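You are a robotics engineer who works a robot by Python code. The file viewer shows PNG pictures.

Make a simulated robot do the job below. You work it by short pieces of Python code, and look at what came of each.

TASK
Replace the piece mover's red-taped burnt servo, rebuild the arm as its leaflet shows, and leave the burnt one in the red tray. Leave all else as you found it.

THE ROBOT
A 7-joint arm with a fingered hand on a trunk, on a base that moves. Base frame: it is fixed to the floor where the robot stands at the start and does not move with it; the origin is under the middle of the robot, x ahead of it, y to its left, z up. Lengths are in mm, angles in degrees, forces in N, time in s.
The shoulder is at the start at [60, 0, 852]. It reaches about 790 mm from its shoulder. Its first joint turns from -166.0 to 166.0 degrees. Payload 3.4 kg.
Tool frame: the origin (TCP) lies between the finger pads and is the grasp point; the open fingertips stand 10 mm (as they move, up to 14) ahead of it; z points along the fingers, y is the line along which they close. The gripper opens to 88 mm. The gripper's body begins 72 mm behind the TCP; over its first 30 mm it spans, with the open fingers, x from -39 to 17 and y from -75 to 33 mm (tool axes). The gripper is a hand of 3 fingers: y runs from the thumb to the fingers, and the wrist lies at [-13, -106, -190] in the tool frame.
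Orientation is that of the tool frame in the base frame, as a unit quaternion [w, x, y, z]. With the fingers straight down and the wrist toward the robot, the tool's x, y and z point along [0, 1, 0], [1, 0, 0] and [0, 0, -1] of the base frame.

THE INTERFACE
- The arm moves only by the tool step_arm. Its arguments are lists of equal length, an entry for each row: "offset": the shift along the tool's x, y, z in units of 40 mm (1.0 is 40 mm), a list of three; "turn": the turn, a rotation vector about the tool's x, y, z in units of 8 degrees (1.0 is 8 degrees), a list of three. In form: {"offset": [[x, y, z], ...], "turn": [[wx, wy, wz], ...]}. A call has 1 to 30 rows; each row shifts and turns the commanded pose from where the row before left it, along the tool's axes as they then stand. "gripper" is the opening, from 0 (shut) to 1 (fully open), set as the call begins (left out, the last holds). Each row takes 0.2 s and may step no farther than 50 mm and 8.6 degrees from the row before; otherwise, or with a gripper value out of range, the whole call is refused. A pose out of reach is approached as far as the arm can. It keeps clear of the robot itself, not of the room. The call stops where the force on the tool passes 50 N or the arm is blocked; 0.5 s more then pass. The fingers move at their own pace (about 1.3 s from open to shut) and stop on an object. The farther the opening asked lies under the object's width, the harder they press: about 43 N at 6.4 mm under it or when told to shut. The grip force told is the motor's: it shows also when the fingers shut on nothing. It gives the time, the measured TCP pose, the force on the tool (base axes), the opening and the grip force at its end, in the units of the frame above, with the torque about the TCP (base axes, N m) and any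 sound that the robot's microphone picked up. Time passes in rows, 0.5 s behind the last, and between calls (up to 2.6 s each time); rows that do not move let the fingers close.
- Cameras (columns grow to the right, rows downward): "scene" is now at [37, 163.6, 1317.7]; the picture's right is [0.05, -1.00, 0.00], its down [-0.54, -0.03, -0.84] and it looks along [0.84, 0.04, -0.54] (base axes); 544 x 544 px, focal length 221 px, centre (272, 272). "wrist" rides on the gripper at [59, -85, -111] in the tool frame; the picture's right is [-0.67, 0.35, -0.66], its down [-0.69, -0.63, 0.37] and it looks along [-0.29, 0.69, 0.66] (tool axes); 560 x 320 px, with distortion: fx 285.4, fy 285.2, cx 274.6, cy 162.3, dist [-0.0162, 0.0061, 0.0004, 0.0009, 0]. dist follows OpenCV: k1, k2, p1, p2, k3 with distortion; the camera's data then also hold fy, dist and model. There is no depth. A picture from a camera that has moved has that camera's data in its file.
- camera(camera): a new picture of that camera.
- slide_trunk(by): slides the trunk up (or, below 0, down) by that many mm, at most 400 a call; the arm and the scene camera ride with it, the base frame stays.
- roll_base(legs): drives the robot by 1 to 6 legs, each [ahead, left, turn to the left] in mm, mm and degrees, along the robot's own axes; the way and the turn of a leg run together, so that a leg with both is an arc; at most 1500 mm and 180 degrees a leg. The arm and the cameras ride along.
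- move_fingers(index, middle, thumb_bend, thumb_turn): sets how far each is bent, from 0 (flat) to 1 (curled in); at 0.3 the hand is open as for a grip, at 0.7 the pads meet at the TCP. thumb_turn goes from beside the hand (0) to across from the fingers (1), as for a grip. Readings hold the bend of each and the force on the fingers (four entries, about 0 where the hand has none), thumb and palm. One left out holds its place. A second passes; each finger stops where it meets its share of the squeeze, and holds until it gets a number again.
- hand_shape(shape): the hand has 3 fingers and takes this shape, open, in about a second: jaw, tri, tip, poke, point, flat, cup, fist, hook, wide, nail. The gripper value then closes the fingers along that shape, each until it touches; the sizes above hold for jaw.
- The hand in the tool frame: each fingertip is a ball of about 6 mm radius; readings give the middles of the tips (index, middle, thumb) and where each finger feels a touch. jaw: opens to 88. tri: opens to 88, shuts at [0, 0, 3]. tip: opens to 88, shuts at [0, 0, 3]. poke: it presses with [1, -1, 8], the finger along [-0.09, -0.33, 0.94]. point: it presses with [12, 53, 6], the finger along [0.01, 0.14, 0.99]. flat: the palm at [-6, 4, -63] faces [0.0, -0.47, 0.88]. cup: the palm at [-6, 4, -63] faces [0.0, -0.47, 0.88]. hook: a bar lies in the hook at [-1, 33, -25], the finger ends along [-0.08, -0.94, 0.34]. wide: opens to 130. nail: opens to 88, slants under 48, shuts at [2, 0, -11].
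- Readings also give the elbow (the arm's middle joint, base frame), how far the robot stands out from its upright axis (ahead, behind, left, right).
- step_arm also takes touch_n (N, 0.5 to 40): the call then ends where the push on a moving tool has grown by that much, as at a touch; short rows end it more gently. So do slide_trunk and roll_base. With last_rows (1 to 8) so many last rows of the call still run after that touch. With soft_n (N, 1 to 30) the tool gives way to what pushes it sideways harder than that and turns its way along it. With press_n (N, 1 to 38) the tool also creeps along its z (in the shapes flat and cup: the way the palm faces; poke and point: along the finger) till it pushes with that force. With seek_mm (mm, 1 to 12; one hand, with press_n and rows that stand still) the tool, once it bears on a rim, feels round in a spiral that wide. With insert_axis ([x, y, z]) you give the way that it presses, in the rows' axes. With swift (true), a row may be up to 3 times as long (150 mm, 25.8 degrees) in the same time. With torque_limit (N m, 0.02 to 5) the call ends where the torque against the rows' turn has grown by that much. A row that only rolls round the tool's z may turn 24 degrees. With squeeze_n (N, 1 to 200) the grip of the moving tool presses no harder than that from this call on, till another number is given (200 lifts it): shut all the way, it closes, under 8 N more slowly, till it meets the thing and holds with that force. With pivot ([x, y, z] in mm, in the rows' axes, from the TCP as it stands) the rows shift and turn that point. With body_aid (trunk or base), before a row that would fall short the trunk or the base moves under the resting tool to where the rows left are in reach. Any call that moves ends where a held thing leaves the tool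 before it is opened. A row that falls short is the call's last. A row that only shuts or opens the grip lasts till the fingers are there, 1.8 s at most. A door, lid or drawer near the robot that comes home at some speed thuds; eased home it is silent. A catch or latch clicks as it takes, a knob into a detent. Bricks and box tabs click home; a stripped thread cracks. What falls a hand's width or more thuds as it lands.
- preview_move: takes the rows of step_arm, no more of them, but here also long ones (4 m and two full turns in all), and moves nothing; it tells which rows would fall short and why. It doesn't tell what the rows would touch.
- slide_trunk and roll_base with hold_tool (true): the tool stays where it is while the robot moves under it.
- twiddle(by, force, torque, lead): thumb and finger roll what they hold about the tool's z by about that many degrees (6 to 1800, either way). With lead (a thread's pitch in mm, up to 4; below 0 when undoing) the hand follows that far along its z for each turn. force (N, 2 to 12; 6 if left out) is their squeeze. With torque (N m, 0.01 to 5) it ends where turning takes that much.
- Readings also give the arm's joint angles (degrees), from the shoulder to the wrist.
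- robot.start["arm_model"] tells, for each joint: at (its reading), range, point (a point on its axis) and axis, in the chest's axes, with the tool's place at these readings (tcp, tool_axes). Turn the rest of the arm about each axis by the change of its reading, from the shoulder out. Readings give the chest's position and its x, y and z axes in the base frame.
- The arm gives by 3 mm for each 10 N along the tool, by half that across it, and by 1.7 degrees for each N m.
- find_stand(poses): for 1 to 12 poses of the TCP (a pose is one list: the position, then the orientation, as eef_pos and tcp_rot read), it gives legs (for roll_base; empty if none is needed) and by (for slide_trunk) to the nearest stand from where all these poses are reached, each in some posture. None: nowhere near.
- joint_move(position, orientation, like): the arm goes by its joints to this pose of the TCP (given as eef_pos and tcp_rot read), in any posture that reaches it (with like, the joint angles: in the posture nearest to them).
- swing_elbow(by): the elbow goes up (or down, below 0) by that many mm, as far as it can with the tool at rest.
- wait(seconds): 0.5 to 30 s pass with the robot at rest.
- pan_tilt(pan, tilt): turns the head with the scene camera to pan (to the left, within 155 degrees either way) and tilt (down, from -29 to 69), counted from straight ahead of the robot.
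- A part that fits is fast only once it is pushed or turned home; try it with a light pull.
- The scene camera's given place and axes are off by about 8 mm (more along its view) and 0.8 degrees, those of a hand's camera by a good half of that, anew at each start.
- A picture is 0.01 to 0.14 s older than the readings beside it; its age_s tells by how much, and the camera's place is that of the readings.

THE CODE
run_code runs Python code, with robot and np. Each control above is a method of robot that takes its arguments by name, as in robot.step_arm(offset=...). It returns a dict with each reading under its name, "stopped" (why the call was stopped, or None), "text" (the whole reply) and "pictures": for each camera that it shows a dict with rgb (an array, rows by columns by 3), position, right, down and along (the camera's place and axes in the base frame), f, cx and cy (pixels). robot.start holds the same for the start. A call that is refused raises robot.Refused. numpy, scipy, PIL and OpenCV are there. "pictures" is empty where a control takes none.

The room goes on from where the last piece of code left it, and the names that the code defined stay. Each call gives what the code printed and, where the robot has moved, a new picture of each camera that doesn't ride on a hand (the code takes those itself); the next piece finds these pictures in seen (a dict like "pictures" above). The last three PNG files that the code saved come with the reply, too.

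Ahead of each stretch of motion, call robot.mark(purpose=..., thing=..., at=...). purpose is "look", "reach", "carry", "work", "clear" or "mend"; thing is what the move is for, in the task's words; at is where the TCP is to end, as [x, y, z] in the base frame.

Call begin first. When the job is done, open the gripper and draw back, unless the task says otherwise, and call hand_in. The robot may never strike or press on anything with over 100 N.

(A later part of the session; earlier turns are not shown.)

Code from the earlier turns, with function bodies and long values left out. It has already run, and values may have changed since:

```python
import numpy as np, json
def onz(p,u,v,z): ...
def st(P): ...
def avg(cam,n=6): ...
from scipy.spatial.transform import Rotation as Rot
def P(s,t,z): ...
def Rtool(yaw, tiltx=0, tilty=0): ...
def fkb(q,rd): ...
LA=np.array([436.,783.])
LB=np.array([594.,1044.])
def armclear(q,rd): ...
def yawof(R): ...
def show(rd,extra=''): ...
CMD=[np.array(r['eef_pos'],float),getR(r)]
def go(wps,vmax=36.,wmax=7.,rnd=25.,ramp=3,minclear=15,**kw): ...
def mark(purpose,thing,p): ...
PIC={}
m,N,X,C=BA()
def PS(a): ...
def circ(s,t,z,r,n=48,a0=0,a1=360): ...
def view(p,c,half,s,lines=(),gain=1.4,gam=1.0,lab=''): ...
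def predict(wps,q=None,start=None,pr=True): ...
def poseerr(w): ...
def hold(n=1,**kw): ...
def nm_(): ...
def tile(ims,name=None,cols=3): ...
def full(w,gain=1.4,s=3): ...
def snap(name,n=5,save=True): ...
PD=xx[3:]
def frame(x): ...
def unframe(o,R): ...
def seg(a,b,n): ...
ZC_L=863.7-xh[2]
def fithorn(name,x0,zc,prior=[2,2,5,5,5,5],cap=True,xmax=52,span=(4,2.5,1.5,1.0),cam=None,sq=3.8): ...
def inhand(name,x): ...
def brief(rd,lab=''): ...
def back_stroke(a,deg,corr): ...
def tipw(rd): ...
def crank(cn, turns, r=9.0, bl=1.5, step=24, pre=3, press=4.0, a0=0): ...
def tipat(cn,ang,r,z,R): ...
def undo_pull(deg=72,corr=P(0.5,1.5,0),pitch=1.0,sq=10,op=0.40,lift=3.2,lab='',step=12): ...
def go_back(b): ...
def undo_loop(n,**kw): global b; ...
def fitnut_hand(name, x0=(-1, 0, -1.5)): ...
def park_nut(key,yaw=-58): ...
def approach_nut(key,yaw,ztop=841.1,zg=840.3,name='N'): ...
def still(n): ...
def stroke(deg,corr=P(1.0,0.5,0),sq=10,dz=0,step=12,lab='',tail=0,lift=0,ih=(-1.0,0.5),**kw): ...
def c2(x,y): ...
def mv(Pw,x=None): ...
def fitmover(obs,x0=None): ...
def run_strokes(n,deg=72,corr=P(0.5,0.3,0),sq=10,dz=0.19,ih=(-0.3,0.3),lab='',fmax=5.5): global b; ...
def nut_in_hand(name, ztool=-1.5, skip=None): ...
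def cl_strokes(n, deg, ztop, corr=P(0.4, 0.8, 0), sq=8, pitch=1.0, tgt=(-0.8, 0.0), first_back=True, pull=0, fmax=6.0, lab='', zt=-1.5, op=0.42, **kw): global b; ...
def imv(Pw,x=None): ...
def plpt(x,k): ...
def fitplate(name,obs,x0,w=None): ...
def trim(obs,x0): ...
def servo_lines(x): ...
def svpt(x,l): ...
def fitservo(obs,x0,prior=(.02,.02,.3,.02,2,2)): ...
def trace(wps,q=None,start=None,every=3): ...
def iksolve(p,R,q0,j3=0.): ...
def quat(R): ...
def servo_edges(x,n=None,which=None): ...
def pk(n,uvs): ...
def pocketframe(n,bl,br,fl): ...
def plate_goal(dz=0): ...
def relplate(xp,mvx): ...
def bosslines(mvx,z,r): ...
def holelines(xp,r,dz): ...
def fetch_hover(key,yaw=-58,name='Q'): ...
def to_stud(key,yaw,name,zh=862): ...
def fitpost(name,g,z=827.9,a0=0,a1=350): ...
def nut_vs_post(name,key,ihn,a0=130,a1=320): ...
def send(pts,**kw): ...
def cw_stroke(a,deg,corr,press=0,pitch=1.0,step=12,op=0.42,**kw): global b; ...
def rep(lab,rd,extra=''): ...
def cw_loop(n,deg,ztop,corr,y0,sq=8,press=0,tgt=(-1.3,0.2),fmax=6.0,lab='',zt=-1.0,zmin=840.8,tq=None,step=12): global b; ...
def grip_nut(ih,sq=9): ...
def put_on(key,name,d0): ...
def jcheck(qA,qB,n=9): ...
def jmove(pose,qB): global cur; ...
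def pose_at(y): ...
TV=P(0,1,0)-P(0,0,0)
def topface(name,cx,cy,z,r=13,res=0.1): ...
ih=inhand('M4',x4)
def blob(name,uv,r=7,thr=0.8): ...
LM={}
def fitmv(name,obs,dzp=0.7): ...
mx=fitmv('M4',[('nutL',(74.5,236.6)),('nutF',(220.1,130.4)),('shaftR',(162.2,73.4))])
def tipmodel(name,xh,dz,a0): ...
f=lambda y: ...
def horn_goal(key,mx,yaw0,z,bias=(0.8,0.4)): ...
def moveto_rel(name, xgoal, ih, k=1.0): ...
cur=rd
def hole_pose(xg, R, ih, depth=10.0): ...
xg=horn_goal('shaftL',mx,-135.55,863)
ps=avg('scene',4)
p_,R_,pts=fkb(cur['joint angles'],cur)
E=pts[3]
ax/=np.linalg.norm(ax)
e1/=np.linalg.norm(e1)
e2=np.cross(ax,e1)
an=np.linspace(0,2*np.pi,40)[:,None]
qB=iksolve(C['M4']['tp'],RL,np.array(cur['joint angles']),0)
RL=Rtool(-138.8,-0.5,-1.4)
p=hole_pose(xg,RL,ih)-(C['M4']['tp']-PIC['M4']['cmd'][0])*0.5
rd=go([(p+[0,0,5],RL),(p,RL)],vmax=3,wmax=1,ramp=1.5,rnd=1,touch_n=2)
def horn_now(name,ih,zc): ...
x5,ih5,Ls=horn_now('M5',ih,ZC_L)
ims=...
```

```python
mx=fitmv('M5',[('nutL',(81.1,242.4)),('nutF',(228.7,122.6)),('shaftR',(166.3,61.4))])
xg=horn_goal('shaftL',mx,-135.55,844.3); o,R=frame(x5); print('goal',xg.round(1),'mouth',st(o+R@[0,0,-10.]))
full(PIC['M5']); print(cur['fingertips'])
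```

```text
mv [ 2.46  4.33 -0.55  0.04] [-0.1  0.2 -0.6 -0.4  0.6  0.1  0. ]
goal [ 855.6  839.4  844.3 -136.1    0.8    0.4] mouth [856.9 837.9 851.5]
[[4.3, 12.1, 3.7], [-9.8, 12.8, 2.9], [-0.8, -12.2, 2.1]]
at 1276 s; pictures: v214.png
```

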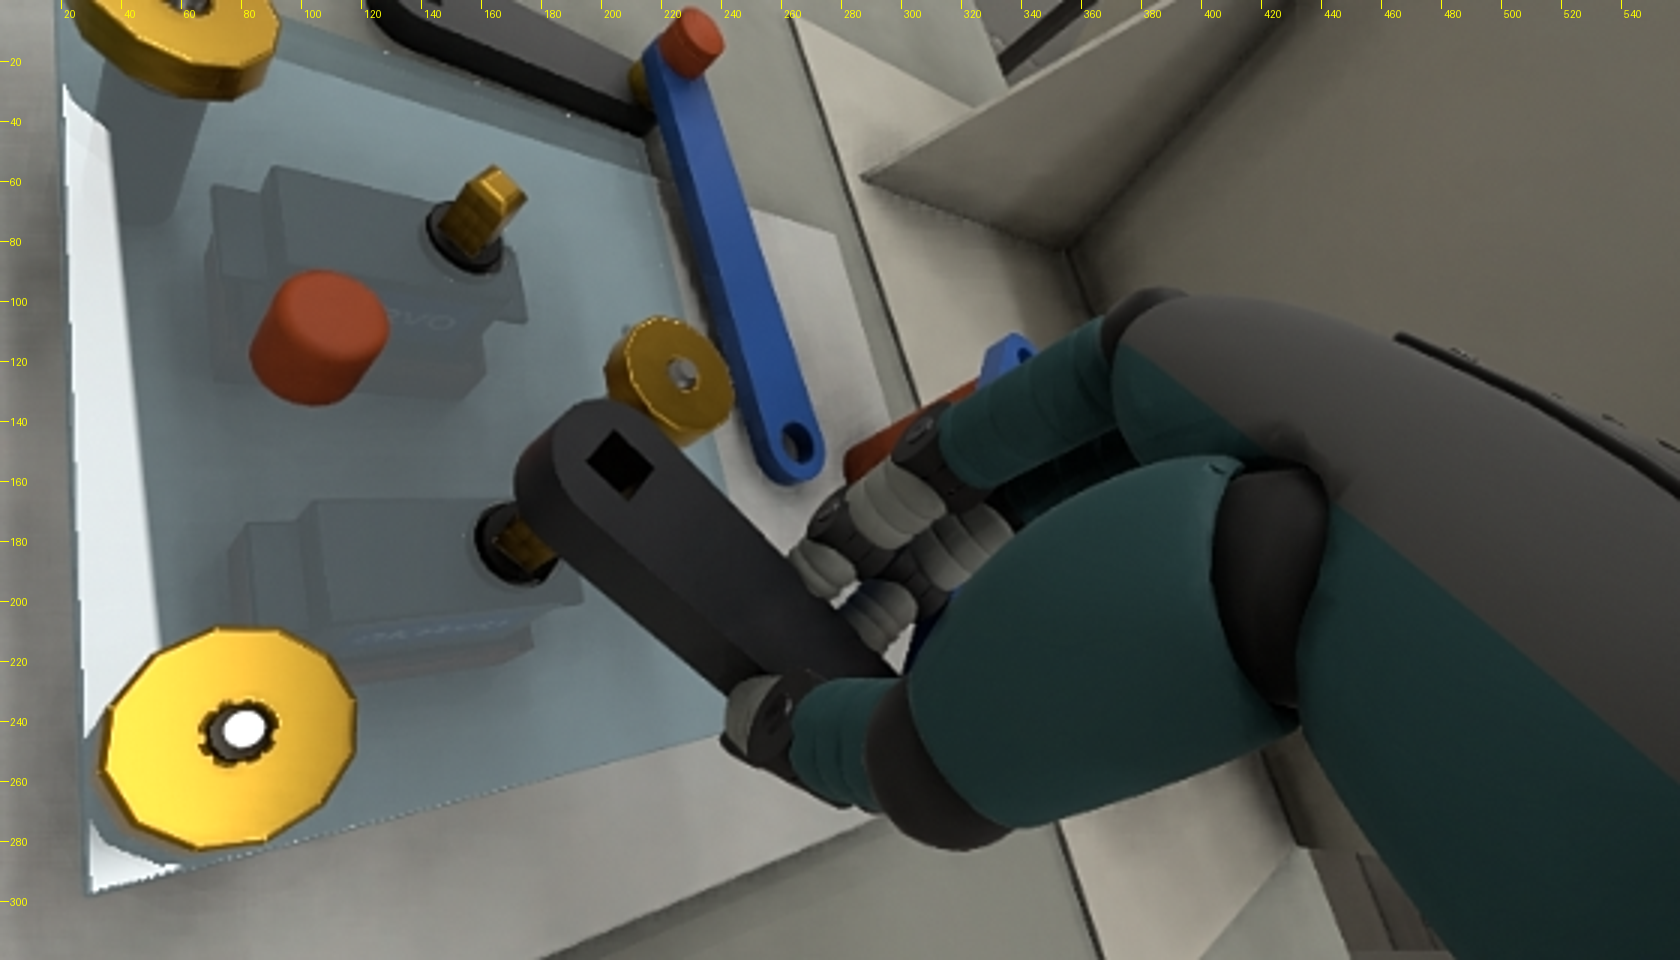

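```python
def corr_to(name,ih,xg,z,Rn,k=1.0):
    c=C[name]; w=PIC[name]['cmd']; Rm=Rn@w[1].T@c['tR']
    xx=np.array(xg,float).copy(); xx[2]=z; p=hole_pose(xx,Rm,ih); return w[0]+(p-c['tp'])*[k,k,1]
RL=Rtool(-136.9,-0.8,-1.0); p=corr_to('M5',ih5,xg,859.8,RL); print(st(p-CMD[0]))
rd=go([(p+[0,0,0.7],RL),(p,RL)],vmax=1.5,wmax=1,ramp=1,rnd=0.5,touch_n=2); brief(rd)
snap('M6',save=False); x6,ih6,Ls=horn_now('M6',ih5,ZC_L)
def lmtiles(name,keys,mx,extra=[]):
    return [view(C[name],st(mv(LM[k],mx[:3])),18,10,[np.array([mv(LM[k],mx[:3])])],gam=.7,lab=k) for k in keys]+extra
tile(lmtiles('M6',('nutL','nutF','shaftR'),mx,[view(C['M6'],(195,170),36,5,Ls,gam=.6)]),cols=4)
```

```text
[-0.4  0.4 -2. ]
 t=1277.4 None [823.6 810.4 857.7] yaw -137 F [ 1.1 -0.8 -1.4] Tz -0.03 w 11.9 tips [[4.0, 12.0, 4.0], [-10.0, 13.0, 3.0], [0.0, -12.0, 3.0]] q [-24.0, 76.0, -16.0, 38.0, 0.0, 101.0, 152.0]
fit [ 855.39  838.87  860.68 -137.75   -2.07   -0.57] n 84 med 0.11
in hand [42.7  0.7 -2.7] [2.5 0.4 0.5]
at 1277 s; pictures: scene, v215.png
```

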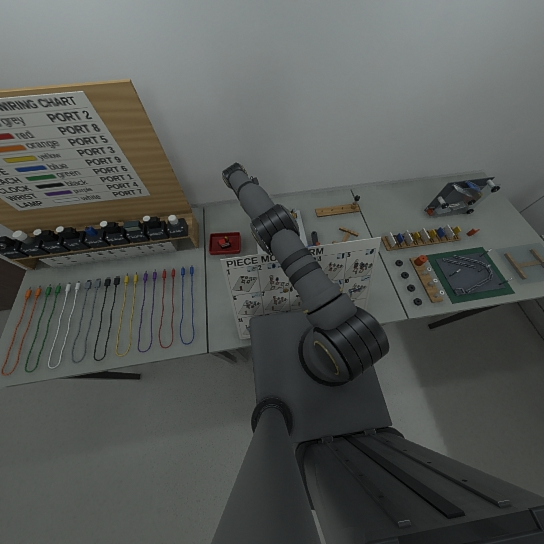

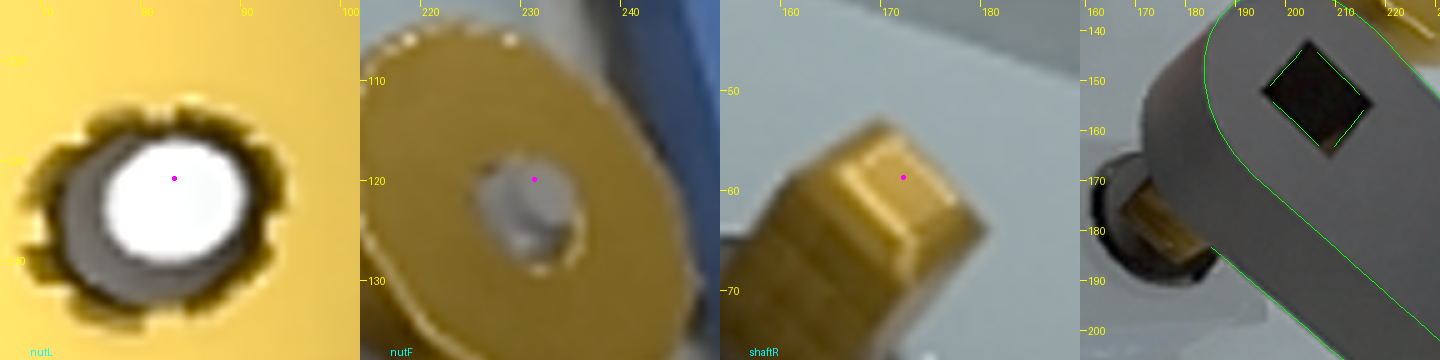

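```python
mx=fitmv('M6',[('nutL',(83.4,234.0)),('nutF',(232.2,121.4)),('shaftR',(171.9,60.1))])
xg=horn_goal('shaftL',mx,-135.55,844.3); o,R=frame(x6); print('goal',xg.round(1),'mouth',st(o+R@[0,0,-11.]))
def shaftL_(s,t,yaw,z0=831.8,z1=845.5,h=3.5):
    Rz=Rot.from_euler('z',yaw,degrees=True).as_matrix(); cs=[Rz@np.array([a*h,b*h,0]) for a,b in[(1,1),(-1,1),(-1,-1),(1,-1),(1,1)]]
    return [PS([[s+c[0],t+c[1],z] for c in cs]) for z in(z0,z1)]+[PS([[s+c[0],t+c[1],z0],[s+c[0],t+c[1],z1]]) for c in cs[:4]]
s_=st(mv(LM['shaftL'],mx[:3])); s2=st(mv(LM['shaftR'],mx[:3]))
tile([view(C['M6'],(190,170),36,10,shaftL_(s_[0],s_[1],-136.1)+[circ(s_[0],s_[1],831.8,6.6)],gam=.55),view(C['M6'],(165,70),36,10,shaftL_(s2[0],s2[1],-136.1)+[circ(s2[0],s2[1],831.8,6.6)],gam=.55)],cols=2)
```

```text
mv [ 1.69  4.39 -0.56 -0.06] [-0.   0.2 -0.6 -0.2  0.6 -0.1 -0. ]
goal [ 854.8  839.4  844.2 -136.1    0.8    0.4] mouth [855.  839.1 849.7]
at 1277 s; pictures: v216.png
```

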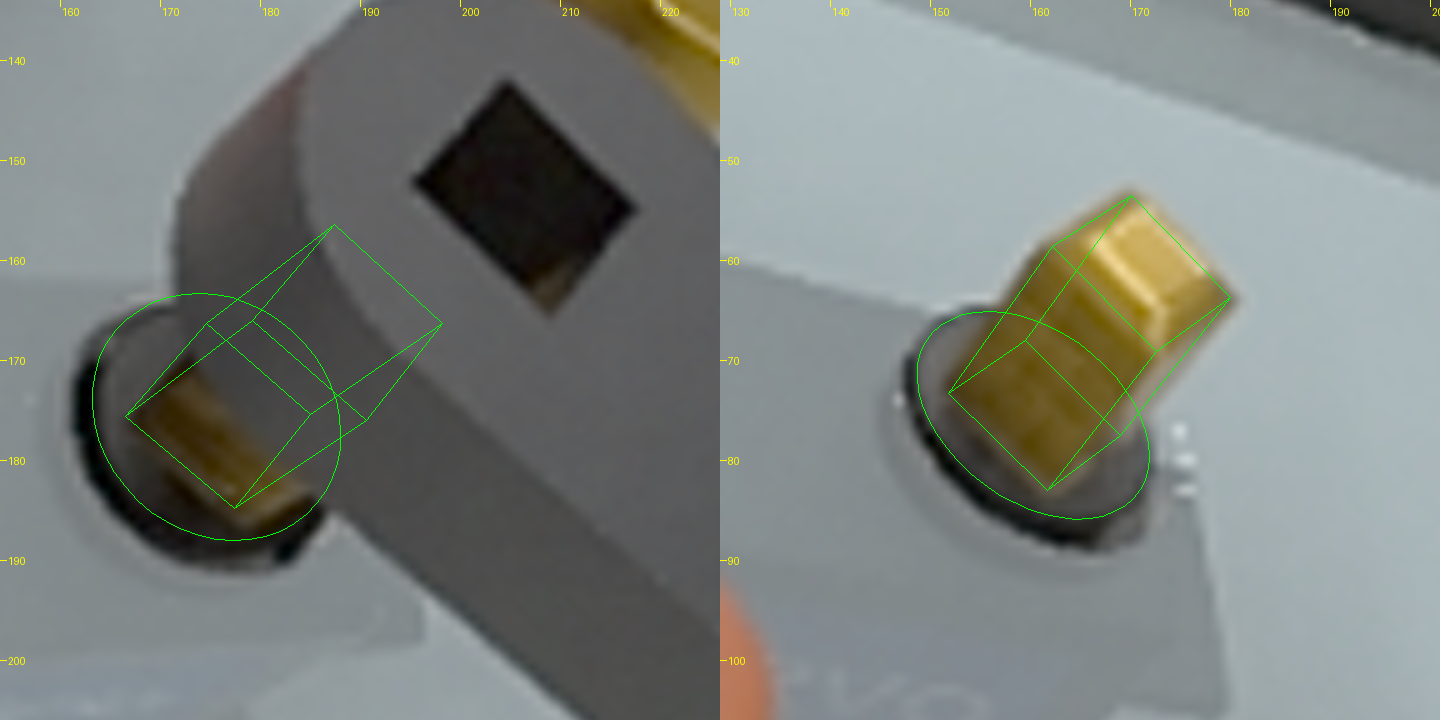

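```python
RL2=Rtool(-136.3,-0.8,-1.0); p=corr_to('M6',ih6,xg+[-0.2,-0.2,0,0,0,0],x6[2],RL2); print(st(p-CMD[0]))
rd=send([(p+[0,0,-z],RL2) for z in(0.7,1.8,3,4.2,5.5,7,8.5)],touch_n=2.5); show(rd)
snap('M7',save=False); x7,ih7,Ls=horn_now('M7',ih6,ZC_L)
tile([view(C['M7'],(205,170),45,9,Ls,gam=.6),view(C['M7'],(320,130),45,9,[],gam=.6)],cols=2)
```

```text
[-0.2 -0.3 -0. ]
 t=1279.2 stop= None tcp [825.5 810.7 849.7] yaw -136.6 zax [-0.007 -0.024] F [ 0.2  0.2 -0.1] Tq [ 0.01 -0.01  0.02] w 11.9 grip 17.7 ff [10.9, 5.7, 0.0, 0.0, 16.9, 0.0]
   q [-24.4, 77.6, -16.0, 37.1, -0.2, 100.5, 151.3] elbow [ 825.3  593.9 1130.7] clear {'up': 73, 'el': 24, 'fore': 67, 'hand': 201} trunk 7.0 {'touch': [[4.3, 8.7, 1.9], [-10.2, 8.5, 3.6], [-0.1, -9.3, 2.8]]}
fit [ 856.49  839.76  851.77 -136.94   -1.52   -1.09] n 85 med 0.1
in hand [42.7  0.5 -2.7] [2.2 0.1 0.5]
at 1279 s; pictures: scene, v217.png
```

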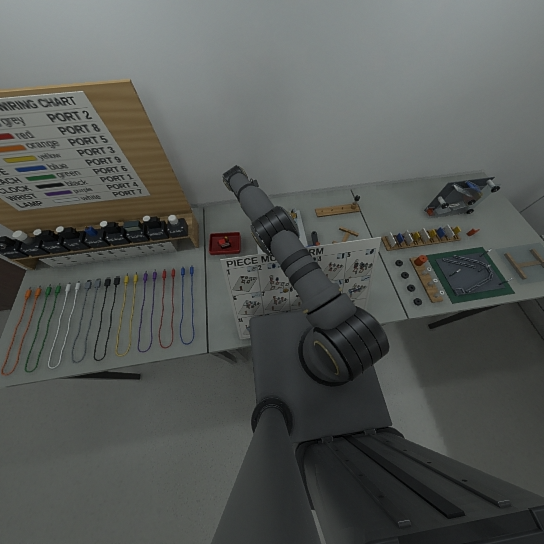

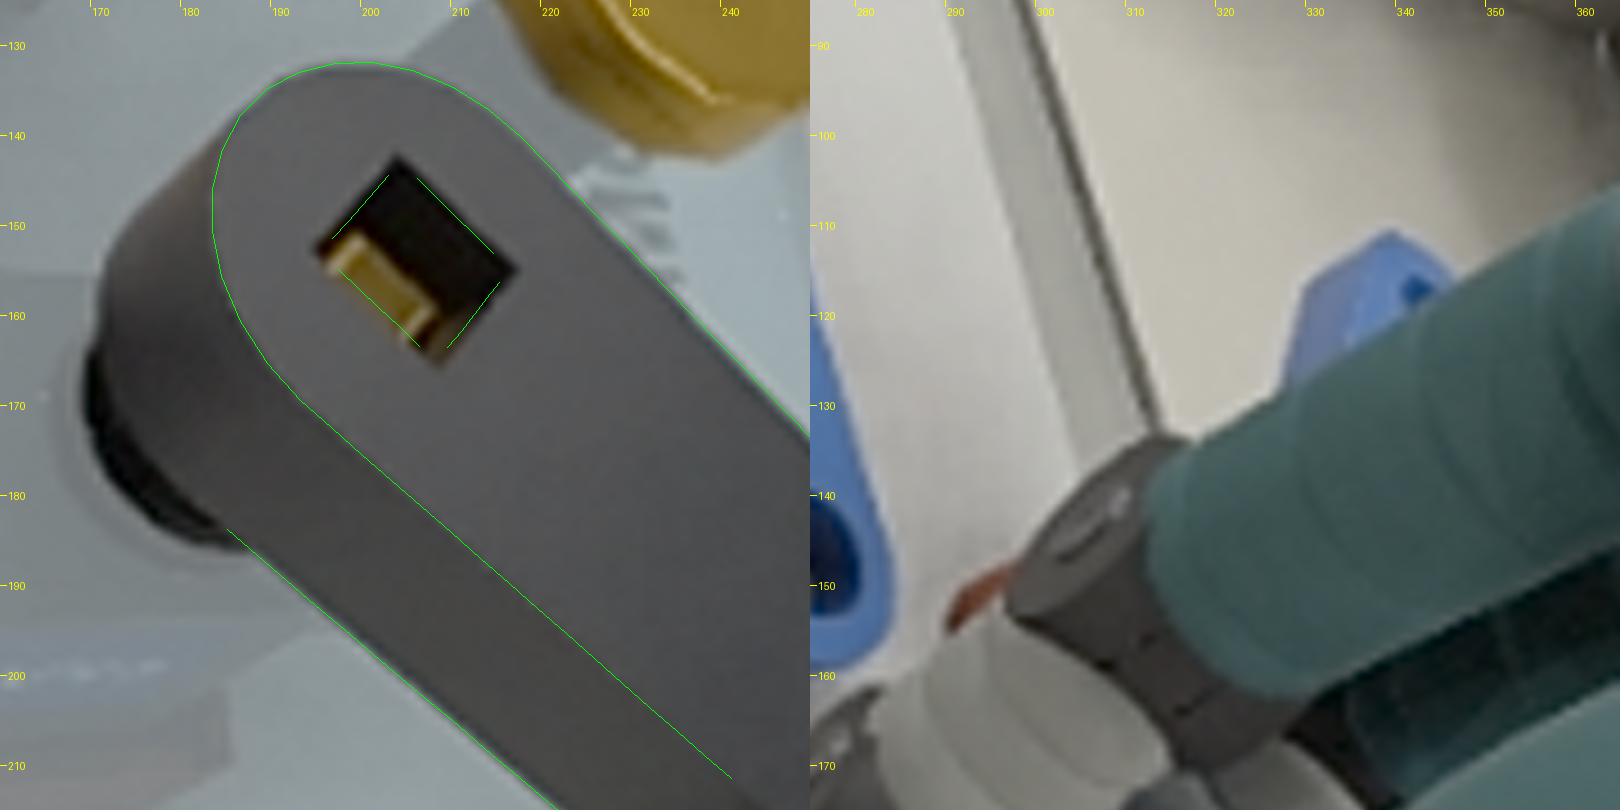

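```python
p=CMD[0].copy(); hub=p+CMD[1]@ih7[0]
pts=[]
for i,z in enumerate((1.5,3,4.5,6,7.3,8.4,9.3,10.0)):
    u=min(1,(i+1)/6); R=Rtool(-136.3,-0.8+0.4*u,-1.0+1.0*u); pts.append((hub+[0,0,-z]-R@ih7[0],R))
rd=send(pts,touch_n=4); show(rd)
snap('M8',save=False); x8,ih8,Ls=horn_now('M8',ih7,ZC_L)
tile([view(C['M8'],(205,170),45,9,[],gam=.6),view(C['E3'],(205,170),45,9,[],gam=.6)],cols=2)
```

```text
t=1281.2 stop= stopped in row 8: the force on the tool changed by as much as was asked; the commanded pose now lies on the row's line, as far along as the tool got tcp [823.7 810.2 842.1] yaw -136.6 zax [ 0.008 -0.009] F [-0.2 -0.6  0.4] Tq [ 0.01 -0.01 -0.04] w 11.4 grip 17.5 ff [11.9, 5.8, 0.1, 0.1, 17.6, 0.1]
   q [-25.2, 77.6, -16.3, 38.4, -0.4, 98.8, 152.5] elbow [ 820.6  592.9 1129.9] clear {'up': 74, 'el': 25, 'fore': 65, 'hand': 202} trunk 10.0 {'touch': [[5.3, 9.1, 2.5], [-8.9, 9.3, 3.2], [0.6, -9.1, 3.0]]}
fit [ 853.83  840.37  848.57 -135.49   -0.16    4.31] n 84 med 0.13
in hand [42.6 -1.3 -5.9] [ 0.9  4.3 -0.9]
at 1281 s; pictures: scene, v218.png
```

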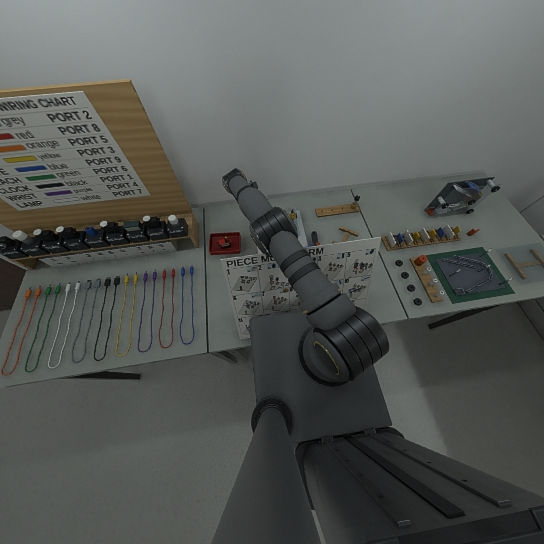

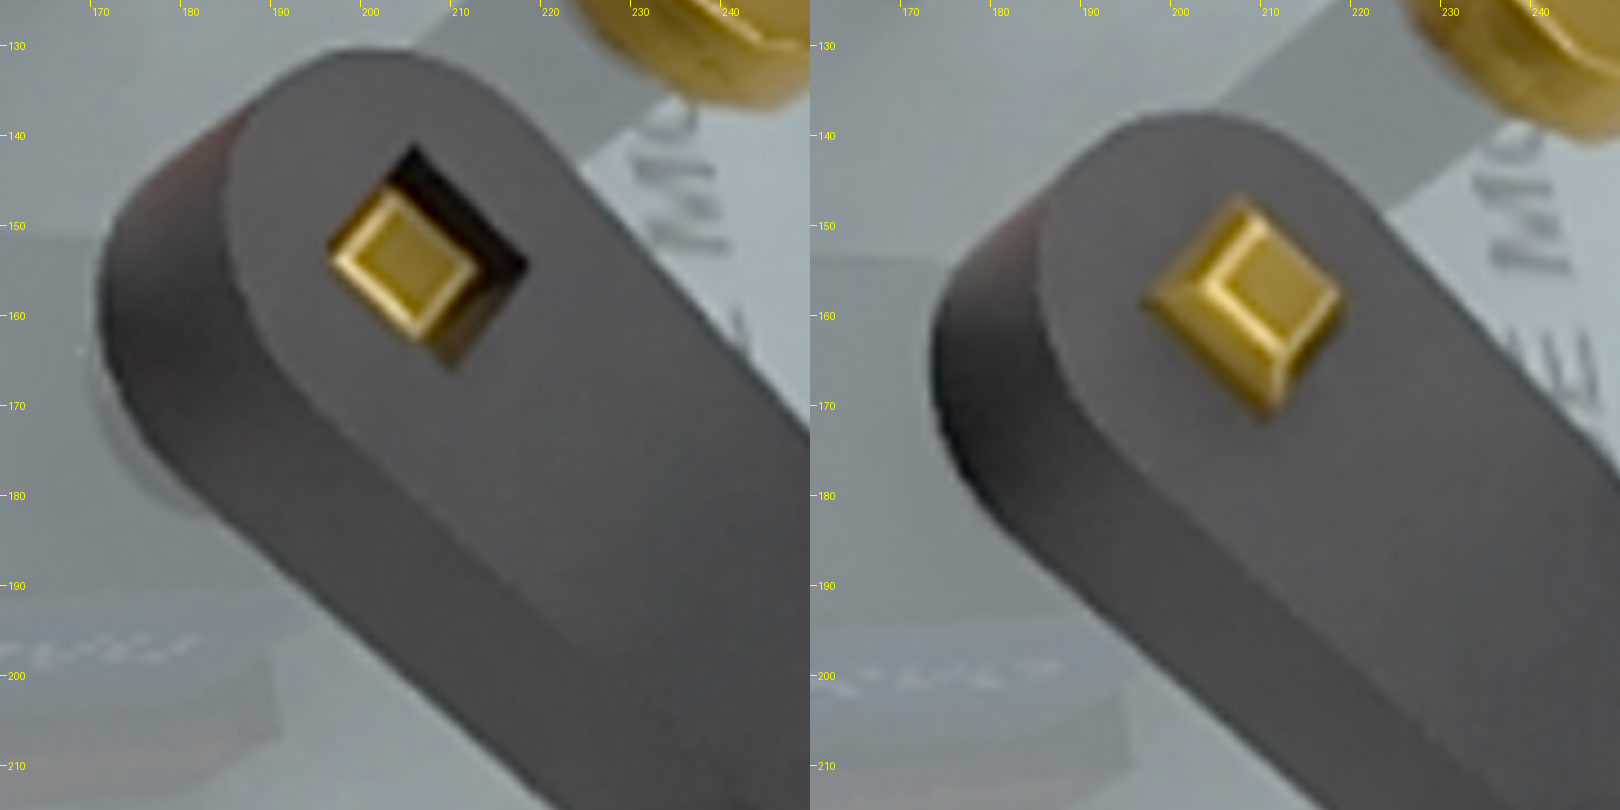

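```python
s_=st(mv(LM['shaftL'],mx[:3])); hubL=P(s_[0]-0.3,s_[1]-0.3,848.5)
RH=Rtool(-114); pH=hubL-RH@np.array([1.0,0,0])+[0,0,6]
predict([(pH,RH),(pH+[0,0,-11],RH)])
mark('reach','hub of the left horn',pH+[0,0,-7])
rd=hold(2,gripper=0.37)
rd=go([(CMD[0]+[0,0,7]+CMD[1][:,0]*14,Rtool(-133)),(pH,RH)],vmax=9,wmax=5,rnd=6,ramp=2); show(rd)
snap('M9')
```

```text
pred q [-27.  72. -18.  49. -10.  85. 134.] elbow [ 816.3  588.9 1154.4] end {'up': 92, 'el': 48, 'fore': 80, 'hand': 217} worst {'up': 77, 'el': 29, 'fore': 68, 'hand': 202} err 0.0
 t=1284.7 stop= None tcp [853.7 838.8 854.9] yaw -114.2 zax [0.005 0.004] F [-0.1  0.1  0.8] Tq [ 0.04 -0.02  0.02] w 30.5 grip 0.1 ff [0.0, 0.0, 0.0, 0.0, 0.0, 0.0]
   q [-26.8, 71.3, -18.7, 48.7, -9.8, 86.1, 133.2] elbow [ 815.5  588.4 1162.6] clear {'up': 96, 'el': 54, 'fore': 86, 'hand': 215} trunk 10.0 {}
at 1285 s; pictures: scene, v219.png
```

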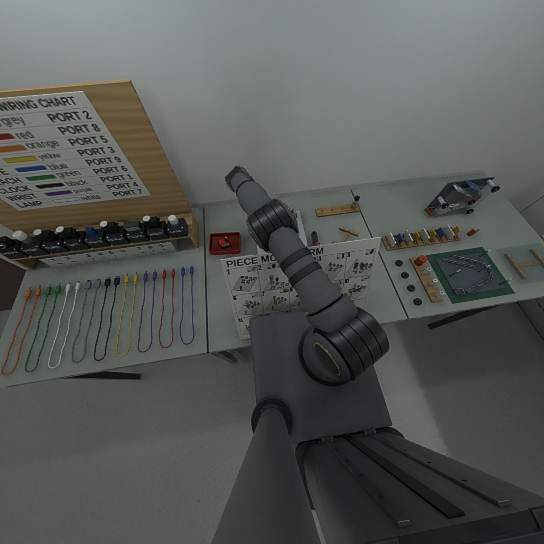

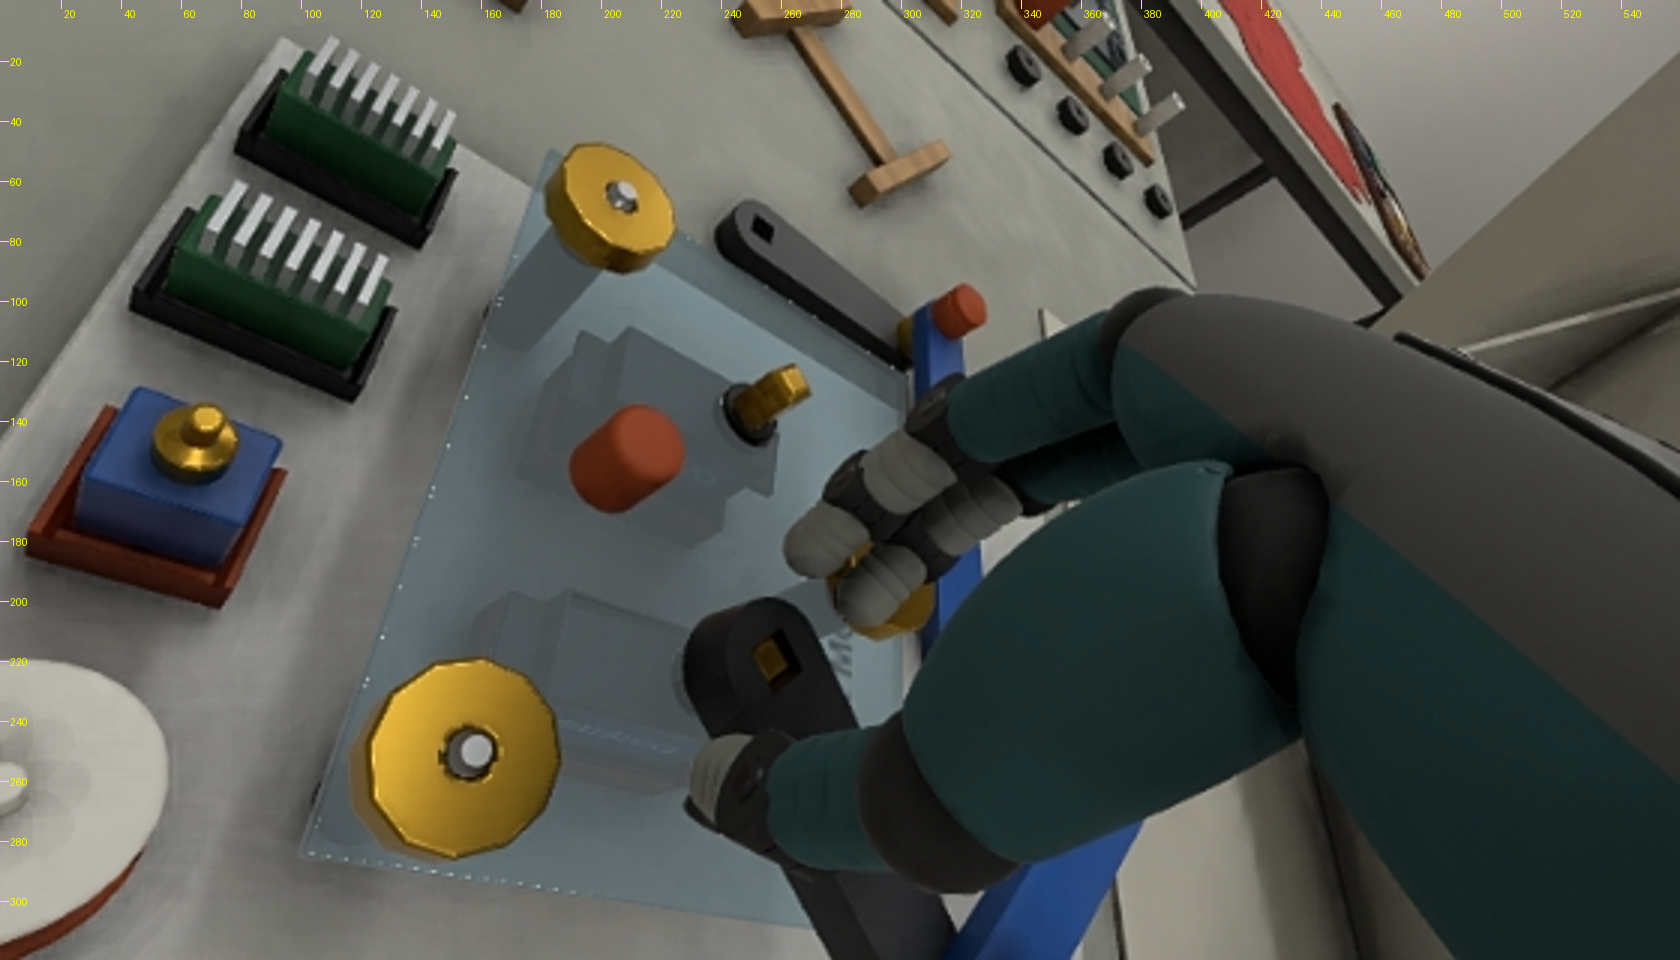

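```python
c=C['M9']; h=onz(c,259.3,219,848.5); ihh=c['tR'].T@(h-c['tp']); print(st(h),ihh.round(1))
p=CMD[0]+CMD[1]@(ihh-np.array([-0.5,0,-0.8]))
rd=go([(p,CMD[1])],vmax=3,ramp=1,touch_n=3); brief(rd)
rd=hold(3,gripper=0.0,squeeze_n=16); show(rd); print(rd['fingertips'])
snap('M10',save=False); tile([view(C['M10'],(266,217),40,9,[],gam=.6)])
```

```text
[854.5 839.  848.5] [0.3 0.6 6.3]
 t=1285.8 None [855.  839.3 848.8] yaw -114 F [ 0.4  0.8 -0.7] Tz 0.04 w 30.5 tips [[5.0, 22.0, 3.0], [-9.0, 23.0, 4.0], [-0.0, -24.0, 3.0]] q [-27.0, 72.0, -19.0, 48.0, -10.0, 86.0, 133.0]
 t=1287.3 stop= None tcp [855.1 839.7 848.6] yaw -114.2 zax [0.005 0.004] F [ 1.1  2.1 -0.1] Tq [-0.01 -0.01  0.02] w 15.0 grip 10.9 ff [6.7, 4.0, 0.0, 0.0, 8.6, 0.1]
   q [-26.7, 72.1, -18.7, 48.4, -9.7, 85.5, 133.4] elbow [ 814.4  588.4 1154.9] clear {'up': 93, 'el': 50, 'fore': 82, 'hand': 218} trunk 10.0 {'mean force': [0.54, 0.02, -0.07], 'touch': [[2.3, 10.8, 2.8], [-8.0, 6.6, 3.7], [-1.0, -11.4, 2.1]]}
[[4.5, 13.2, 3.0], [-10.5, 10.6, 2.3], [0.3, -13.6, 1.6]]
at 1287 s; pictures: scene, v220.png
```

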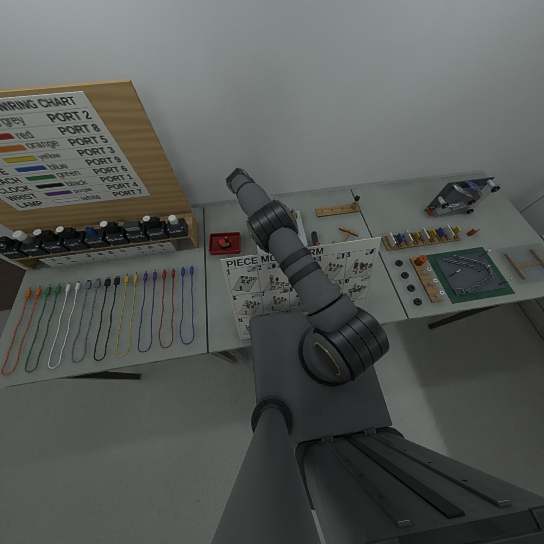

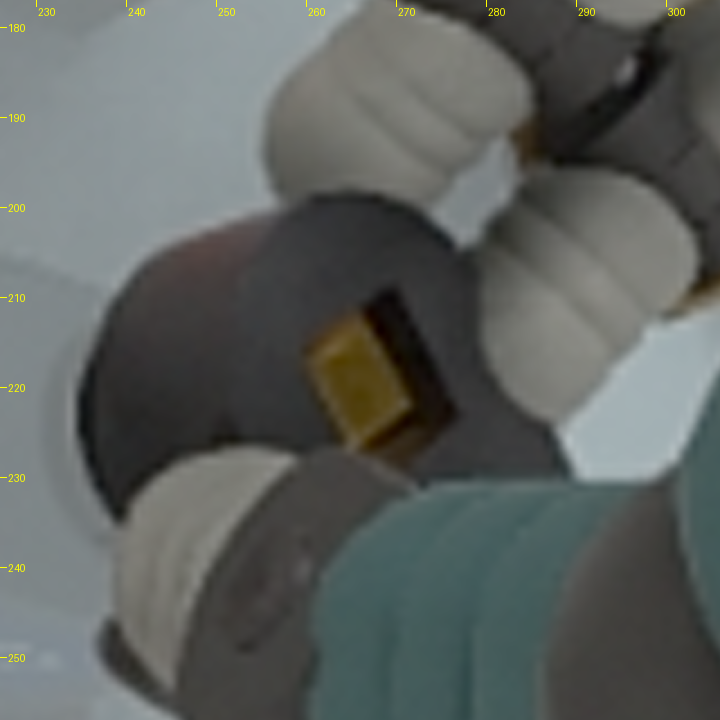

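```python
mark('work','left horn',CMD[0]+[0,0,-5])
p=CMD[0].copy(); R=CMD[1].copy()
rd=send([(p+[0,0,-z],R) for z in(0.7,1.7,2.7,3.7,4.7,5.6,6.4,7.2)],touch_n=9); show(rd); print(rd['fingertips'],rd.get('sound'))
snap('M11',save=False); tile([view(C['M11'],(266,217),40,9,[],gam=.6)])
```

```text
t=1289.2 stop= None tcp [854.7 839.2 843.1] yaw -114.1 zax [0.003 0.008] F [0.7 3.  3.4] Tq [0.01 0.05 0.01] w 13.6 grip 16.1 ff [8.9, 7.6, 0.0, 0.0, 13.5, 0.0]
   q [-26.5, 72.9, -18.6, 48.0, -9.7, 85.0, 133.5] elbow [ 819.7  588.6 1149.4] clear {'up': 90, 'el': 46, 'fore': 79, 'hand': 219} trunk 10.0 {'touch': [[2.9, 9.2, 2.9], [-8.3, 6.6, 3.4], [-1.5, -10.1, 2.4]]}
[[5.0, 11.0, 3.2], [-10.5, 10.6, 2.3], [-0.5, -12.6, 1.6]] None
at 1289 s; pictures: scene, v221.png
```

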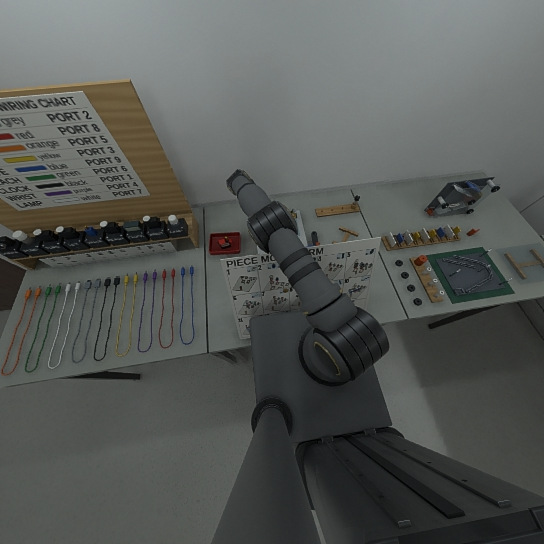

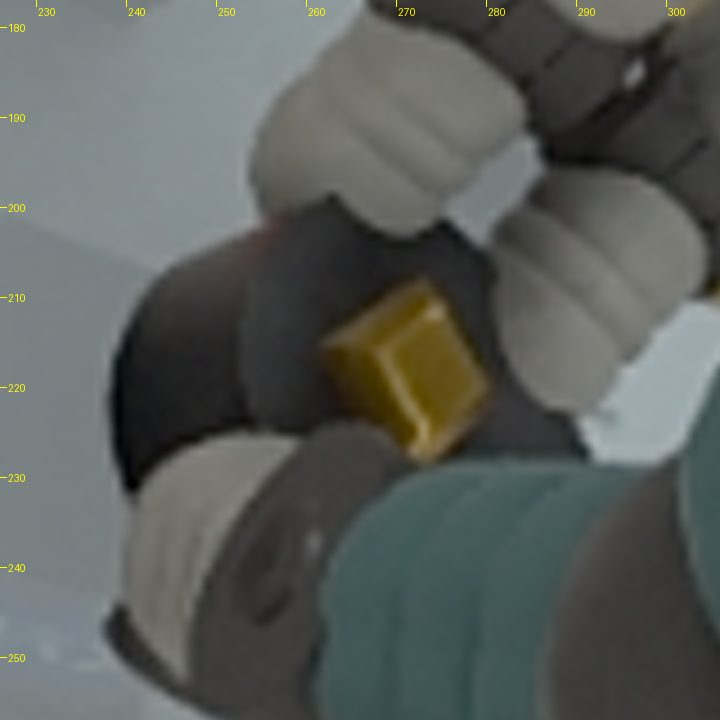

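```python
p=CMD[0].copy()
rd=send([(p+[0,0,-z]+0.3*TV,R) for z in(0.6,1.3,2.0,2.6)],touch_n=7); show(rd); print(rd['fingertips'],rd.get('sound'))
snap('M12',save=False); tile([view(C['M12'],(266,217),40,9,[],gam=.6)])
```

```text
t=1290.3 stop= None tcp [854.4 841.2 842.1] yaw -114.2 zax [0.002 0.006] F [0.3 1.1 7.4] Tq [-0.05  0.04 -0.02] w 14.1 grip 15.9 ff [8.3, 9.0, 0.0, 0.0, 14.0, 0.0]
   q [-26.4, 73.5, -18.6, 47.1, -9.6, 85.4, 133.5] elbow [ 816.   586.3 1148.2] clear {'up': 90, 'el': 46, 'fore': 79, 'hand': 220} trunk 10.0 {'touch': [[3.4, 8.7, 3.1], [-9.3, 7.9, 3.1], [-2.1, -10.0, 1.5]]}
[[5.2, 11.3, 2.0], [-10.5, 10.6, 2.3], [-0.5, -12.6, 1.6]] None
at 1290 s; pictures: scene, v222.png
```

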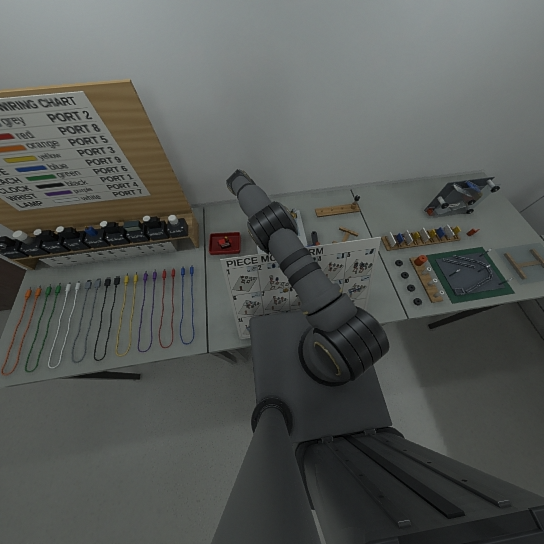

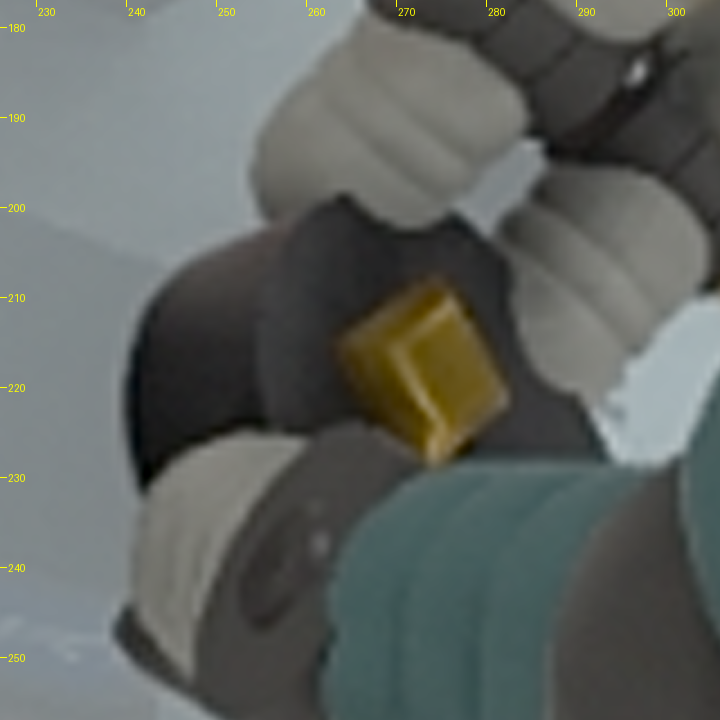

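```python
names=['A1','A2','A3','A4','A5','A6','C1','D1','D2']
for n in names:
    r=PIC[n].get('rd',{}); print(n,st(C[n]['tp']),round(yawof(C[n]['tR'])),r.get('joint angles'),armclear(r['joint angles'],r) if r else '')
ims=[view(C[n],(280,160),(280,160),1,[],gam=.8,lab=n) for n in names]; tile(ims)
print(PD)
```

```text
A1 [ 863.1  702.1 1038.8] -45 [61.6, -25.3, 77.9, 127.7, -12.5, 40.7, 71.7] {'up': 194, 'el': 344, 'fore': 143, 'hand': 66}
A2 [868.3 707.  963.9] -90 [97.6, -47.3, 109.2, 111.6, 9.3, 60.6, 99.4] {'up': 194, 'el': 239, 'fore': 101, 'hand': 53}
A3 [883.  691.4 903.6] -100 [104.2, -54.0, 116.9, 112.8, 16.1, 57.7, 106.2] {'up': 194, 'el': 202, 'fore': 57, 'hand': 47}
A4 [881.7 689.3 871.1] -100 [106.2, -58.2, 121.0, 112.2, 19.5, 54.5, 107.0] {'up': 194, 'el': 182, 'fore': 33, 'hand': 45}
A5 [881.6 689.3 871.1] -100 [106.2, -58.2, 121.0, 112.2, 19.5, 54.4, 107.0] {'up': 194, 'el': 181, 'fore': 32, 'hand': 45}
A6 [882.5 689.5 925.8] -100 [101.9, -51.3, 113.9, 113.3, 14.1, 60.1, 106.0] {'up': 194, 'el': 216, 'fore': 72, 'hand': 44}
C1 [961.1 782.9 903.8] -44 [-42.7, 33.9, -42.0, 119.9, -36.1, 12.8, 88.4] {'up': 194, 'el': 230, 'fore': 68, 'hand': 57}
D1 [946.5 800.6 843.5] -46 [-43.5, 49.1, -42.4, 117.0, -28.6, -2.1, 96.0] {'up': 181, 'el': 171, 'fore': 39, 'hand': 48}
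D2 [945.5 801.5 843.8] -46 [-25.2, 41.0, -22.2, 117.0, 76.7, -12.4, -19.8] {'up': 185, 'el': 192, 'fore': 44, 'hand': 48}
[ 9.42270196 15.05791038  5.92853293 33.7         4.49329375 42.4         8.86418113  1.963869  ]
at 1290 s; pictures: v223.png
```

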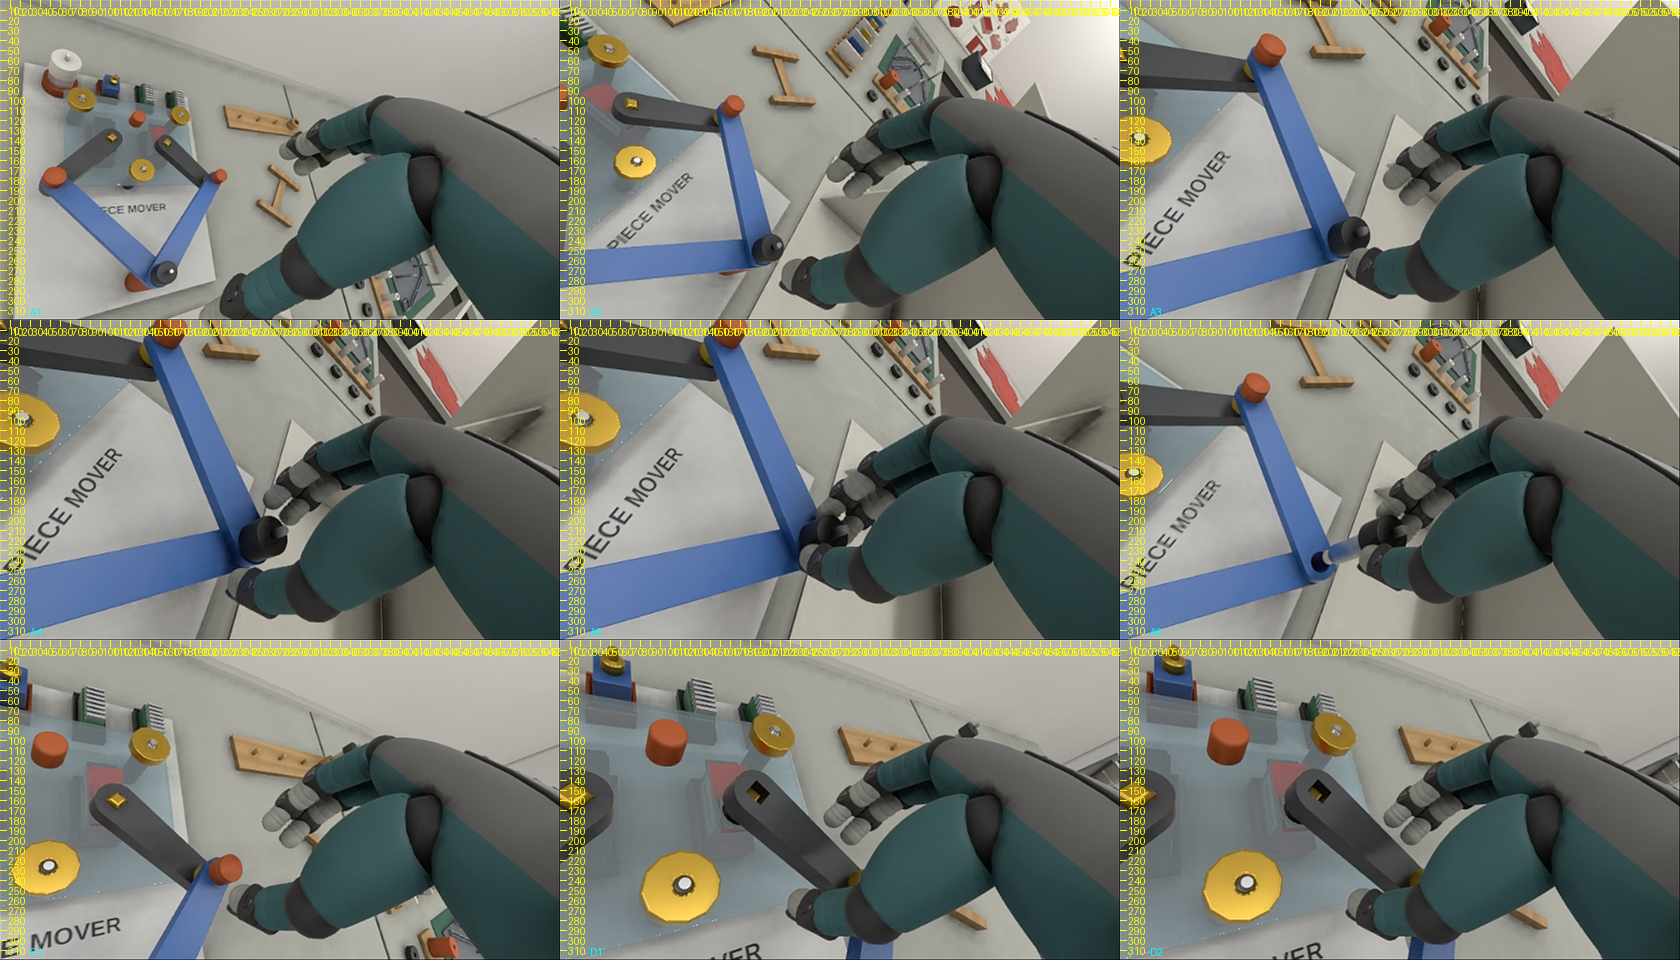

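```python
for yaw,tx in[(-75,-15),(-85,-10),(-90,0),(-100,0),(-115,0),(-136,0),(-100,-10),(-60,-25)]:
    R=Rtool(yaw,tx,0); p=P(884,698,852)
    print(yaw,tx,'zax',st(R[:,2]*100),end=' '); predict([(P(860,800,890),Rtool(-114)),(p+[0,0,40],R),(p,R)])
```

```text
-75 -15 zax [ 25.    6.7 -96.6] pred q [-56.  45. -26. 117. -42.  50. 145.] elbow [ 759.9  480.3 1271.8] end {'up': 190, 'el': 193, 'fore': -14, 'hand': 5} worst {'up': 93, 'el': 50, 'fore': -14, 'hand': -3} err 0.0
-85 -10 zax [ 17.3   1.5 -98.5] pred q [-50.  44. -24. 113. -33.  53. 141.] elbow [ 774.8  493.7 1274.7] end {'up': 190, 'el': 190, 'fore': 13, 'hand': 24} worst {'up': 93, 'el': 50, 'fore': 13, 'hand': 22} err 0.0
-90 0 zax [   0.    0. -100.] pred q [-44.  39. -22. 115. -27.  48. 136.] elbow [ 801.   498.3 1291. ] end {'up': 190, 'el': 203, 'fore': 32, 'hand': 33} worst {'up': 93, 'el': 50, 'fore': 32, 'hand': 33} err 0.0
-100 0 zax [   0.    0. -100.] pred q [-42.  41. -21. 110. -21.  54. 138.] elbow [ 801.8  507.7 1283.7] end {'up': 188, 'el': 193, 'fore': 46, 'hand': 52} worst {'up': 93, 'el': 50, 'fore': 46, 'hand': 52} err 0.0
-115 0 zax [   0.    0. -100.] pred q [-38.  44. -21. 103. -13.  62. 143.] elbow [ 804.9  521.7 1272.4] end {'up': 181, 'el': 178, 'fore': 64, 'hand': 79} worst {'up': 93, 'el': 50, 'fore': 64, 'hand': 76} err 0.0
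-136 0 zax [   0.    0. -100.] pred q [-34.  48. -21.  96.  -2.  71. 151.] elbow [ 813.6  539.9 1257.7] end {'up': 170, 'el': 158, 'fore': 84, 'hand': 100} worst {'up': 93, 'el': 50, 'fore': 80, 'hand': 88} err 0.0
-100 -10 zax [ 17.1  -3.  -98.5] pred q [-46.  48. -22. 104. -23.  62. 142.] elbow [ 778.8  512.3 1260.8] end {'up': 181, 'el': 170, 'fore': 38, 'hand': 59} worst {'up': 93, 'el': 50, 'fore': 38, 'hand': 57} err 0.0
-60 -25 zax [ 36.6  21.1 -90.6] pred q [-68.  50. -30. 123. -57.  46. 156.] elbow [ 727.8  452.9 1255.3] end {'up': 190, 'el': 192, 'fore': -44, 'hand': -21} worst {'up': 93, 'el': 50, 'fore': -44, 'hand': -34} err 0.0
at 1290 s; pictures: none, as the robot has not moved
```

```python
mark('reach','tip of the left blue link',P(886,699,852))
rd=send([(CMD[0]+[0,0,1.5],CMD[1].copy()),(CMD[0]+[0,0,2.5],CMD[1].copy())],gripper=0.42)
R=Rtool(-98)
rd=go([(CMD[0]+[0,0,38],CMD[1]),(P(884,712,886),R),(P(886,699,880),R)],vmax=20,wmax=5,rnd=14,ramp=2.5); show(rd)
snap('N1'); print(poseerr(PIC['N1']))
```

```text
t=1294.3 stop= None tcp [886.8 698.7 880.9] yaw -98.3 zax [-0.004  0.004] F [-0.1  0.2  0.2] Tq [-0.01 -0.01  0.  ] w 37.7 grip 0.0 ff [0.1, 0.0, 0.1, 0.1, 0.0, 0.1]
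   q [-43.2, 35.4, -23.6, 112.4, -22.2, 55.5, 135.2] elbow [ 816.3  490.1 1299.9] clear {'up': 190, 'el': 215, 'fore': 56, 'hand': 51} trunk 10.0 {}
(array([ 0.8, -0.3,  0.8]), array([ 0.41, -0.02, -0.25]))
at 1294 s; pictures: scene, v224.png
```

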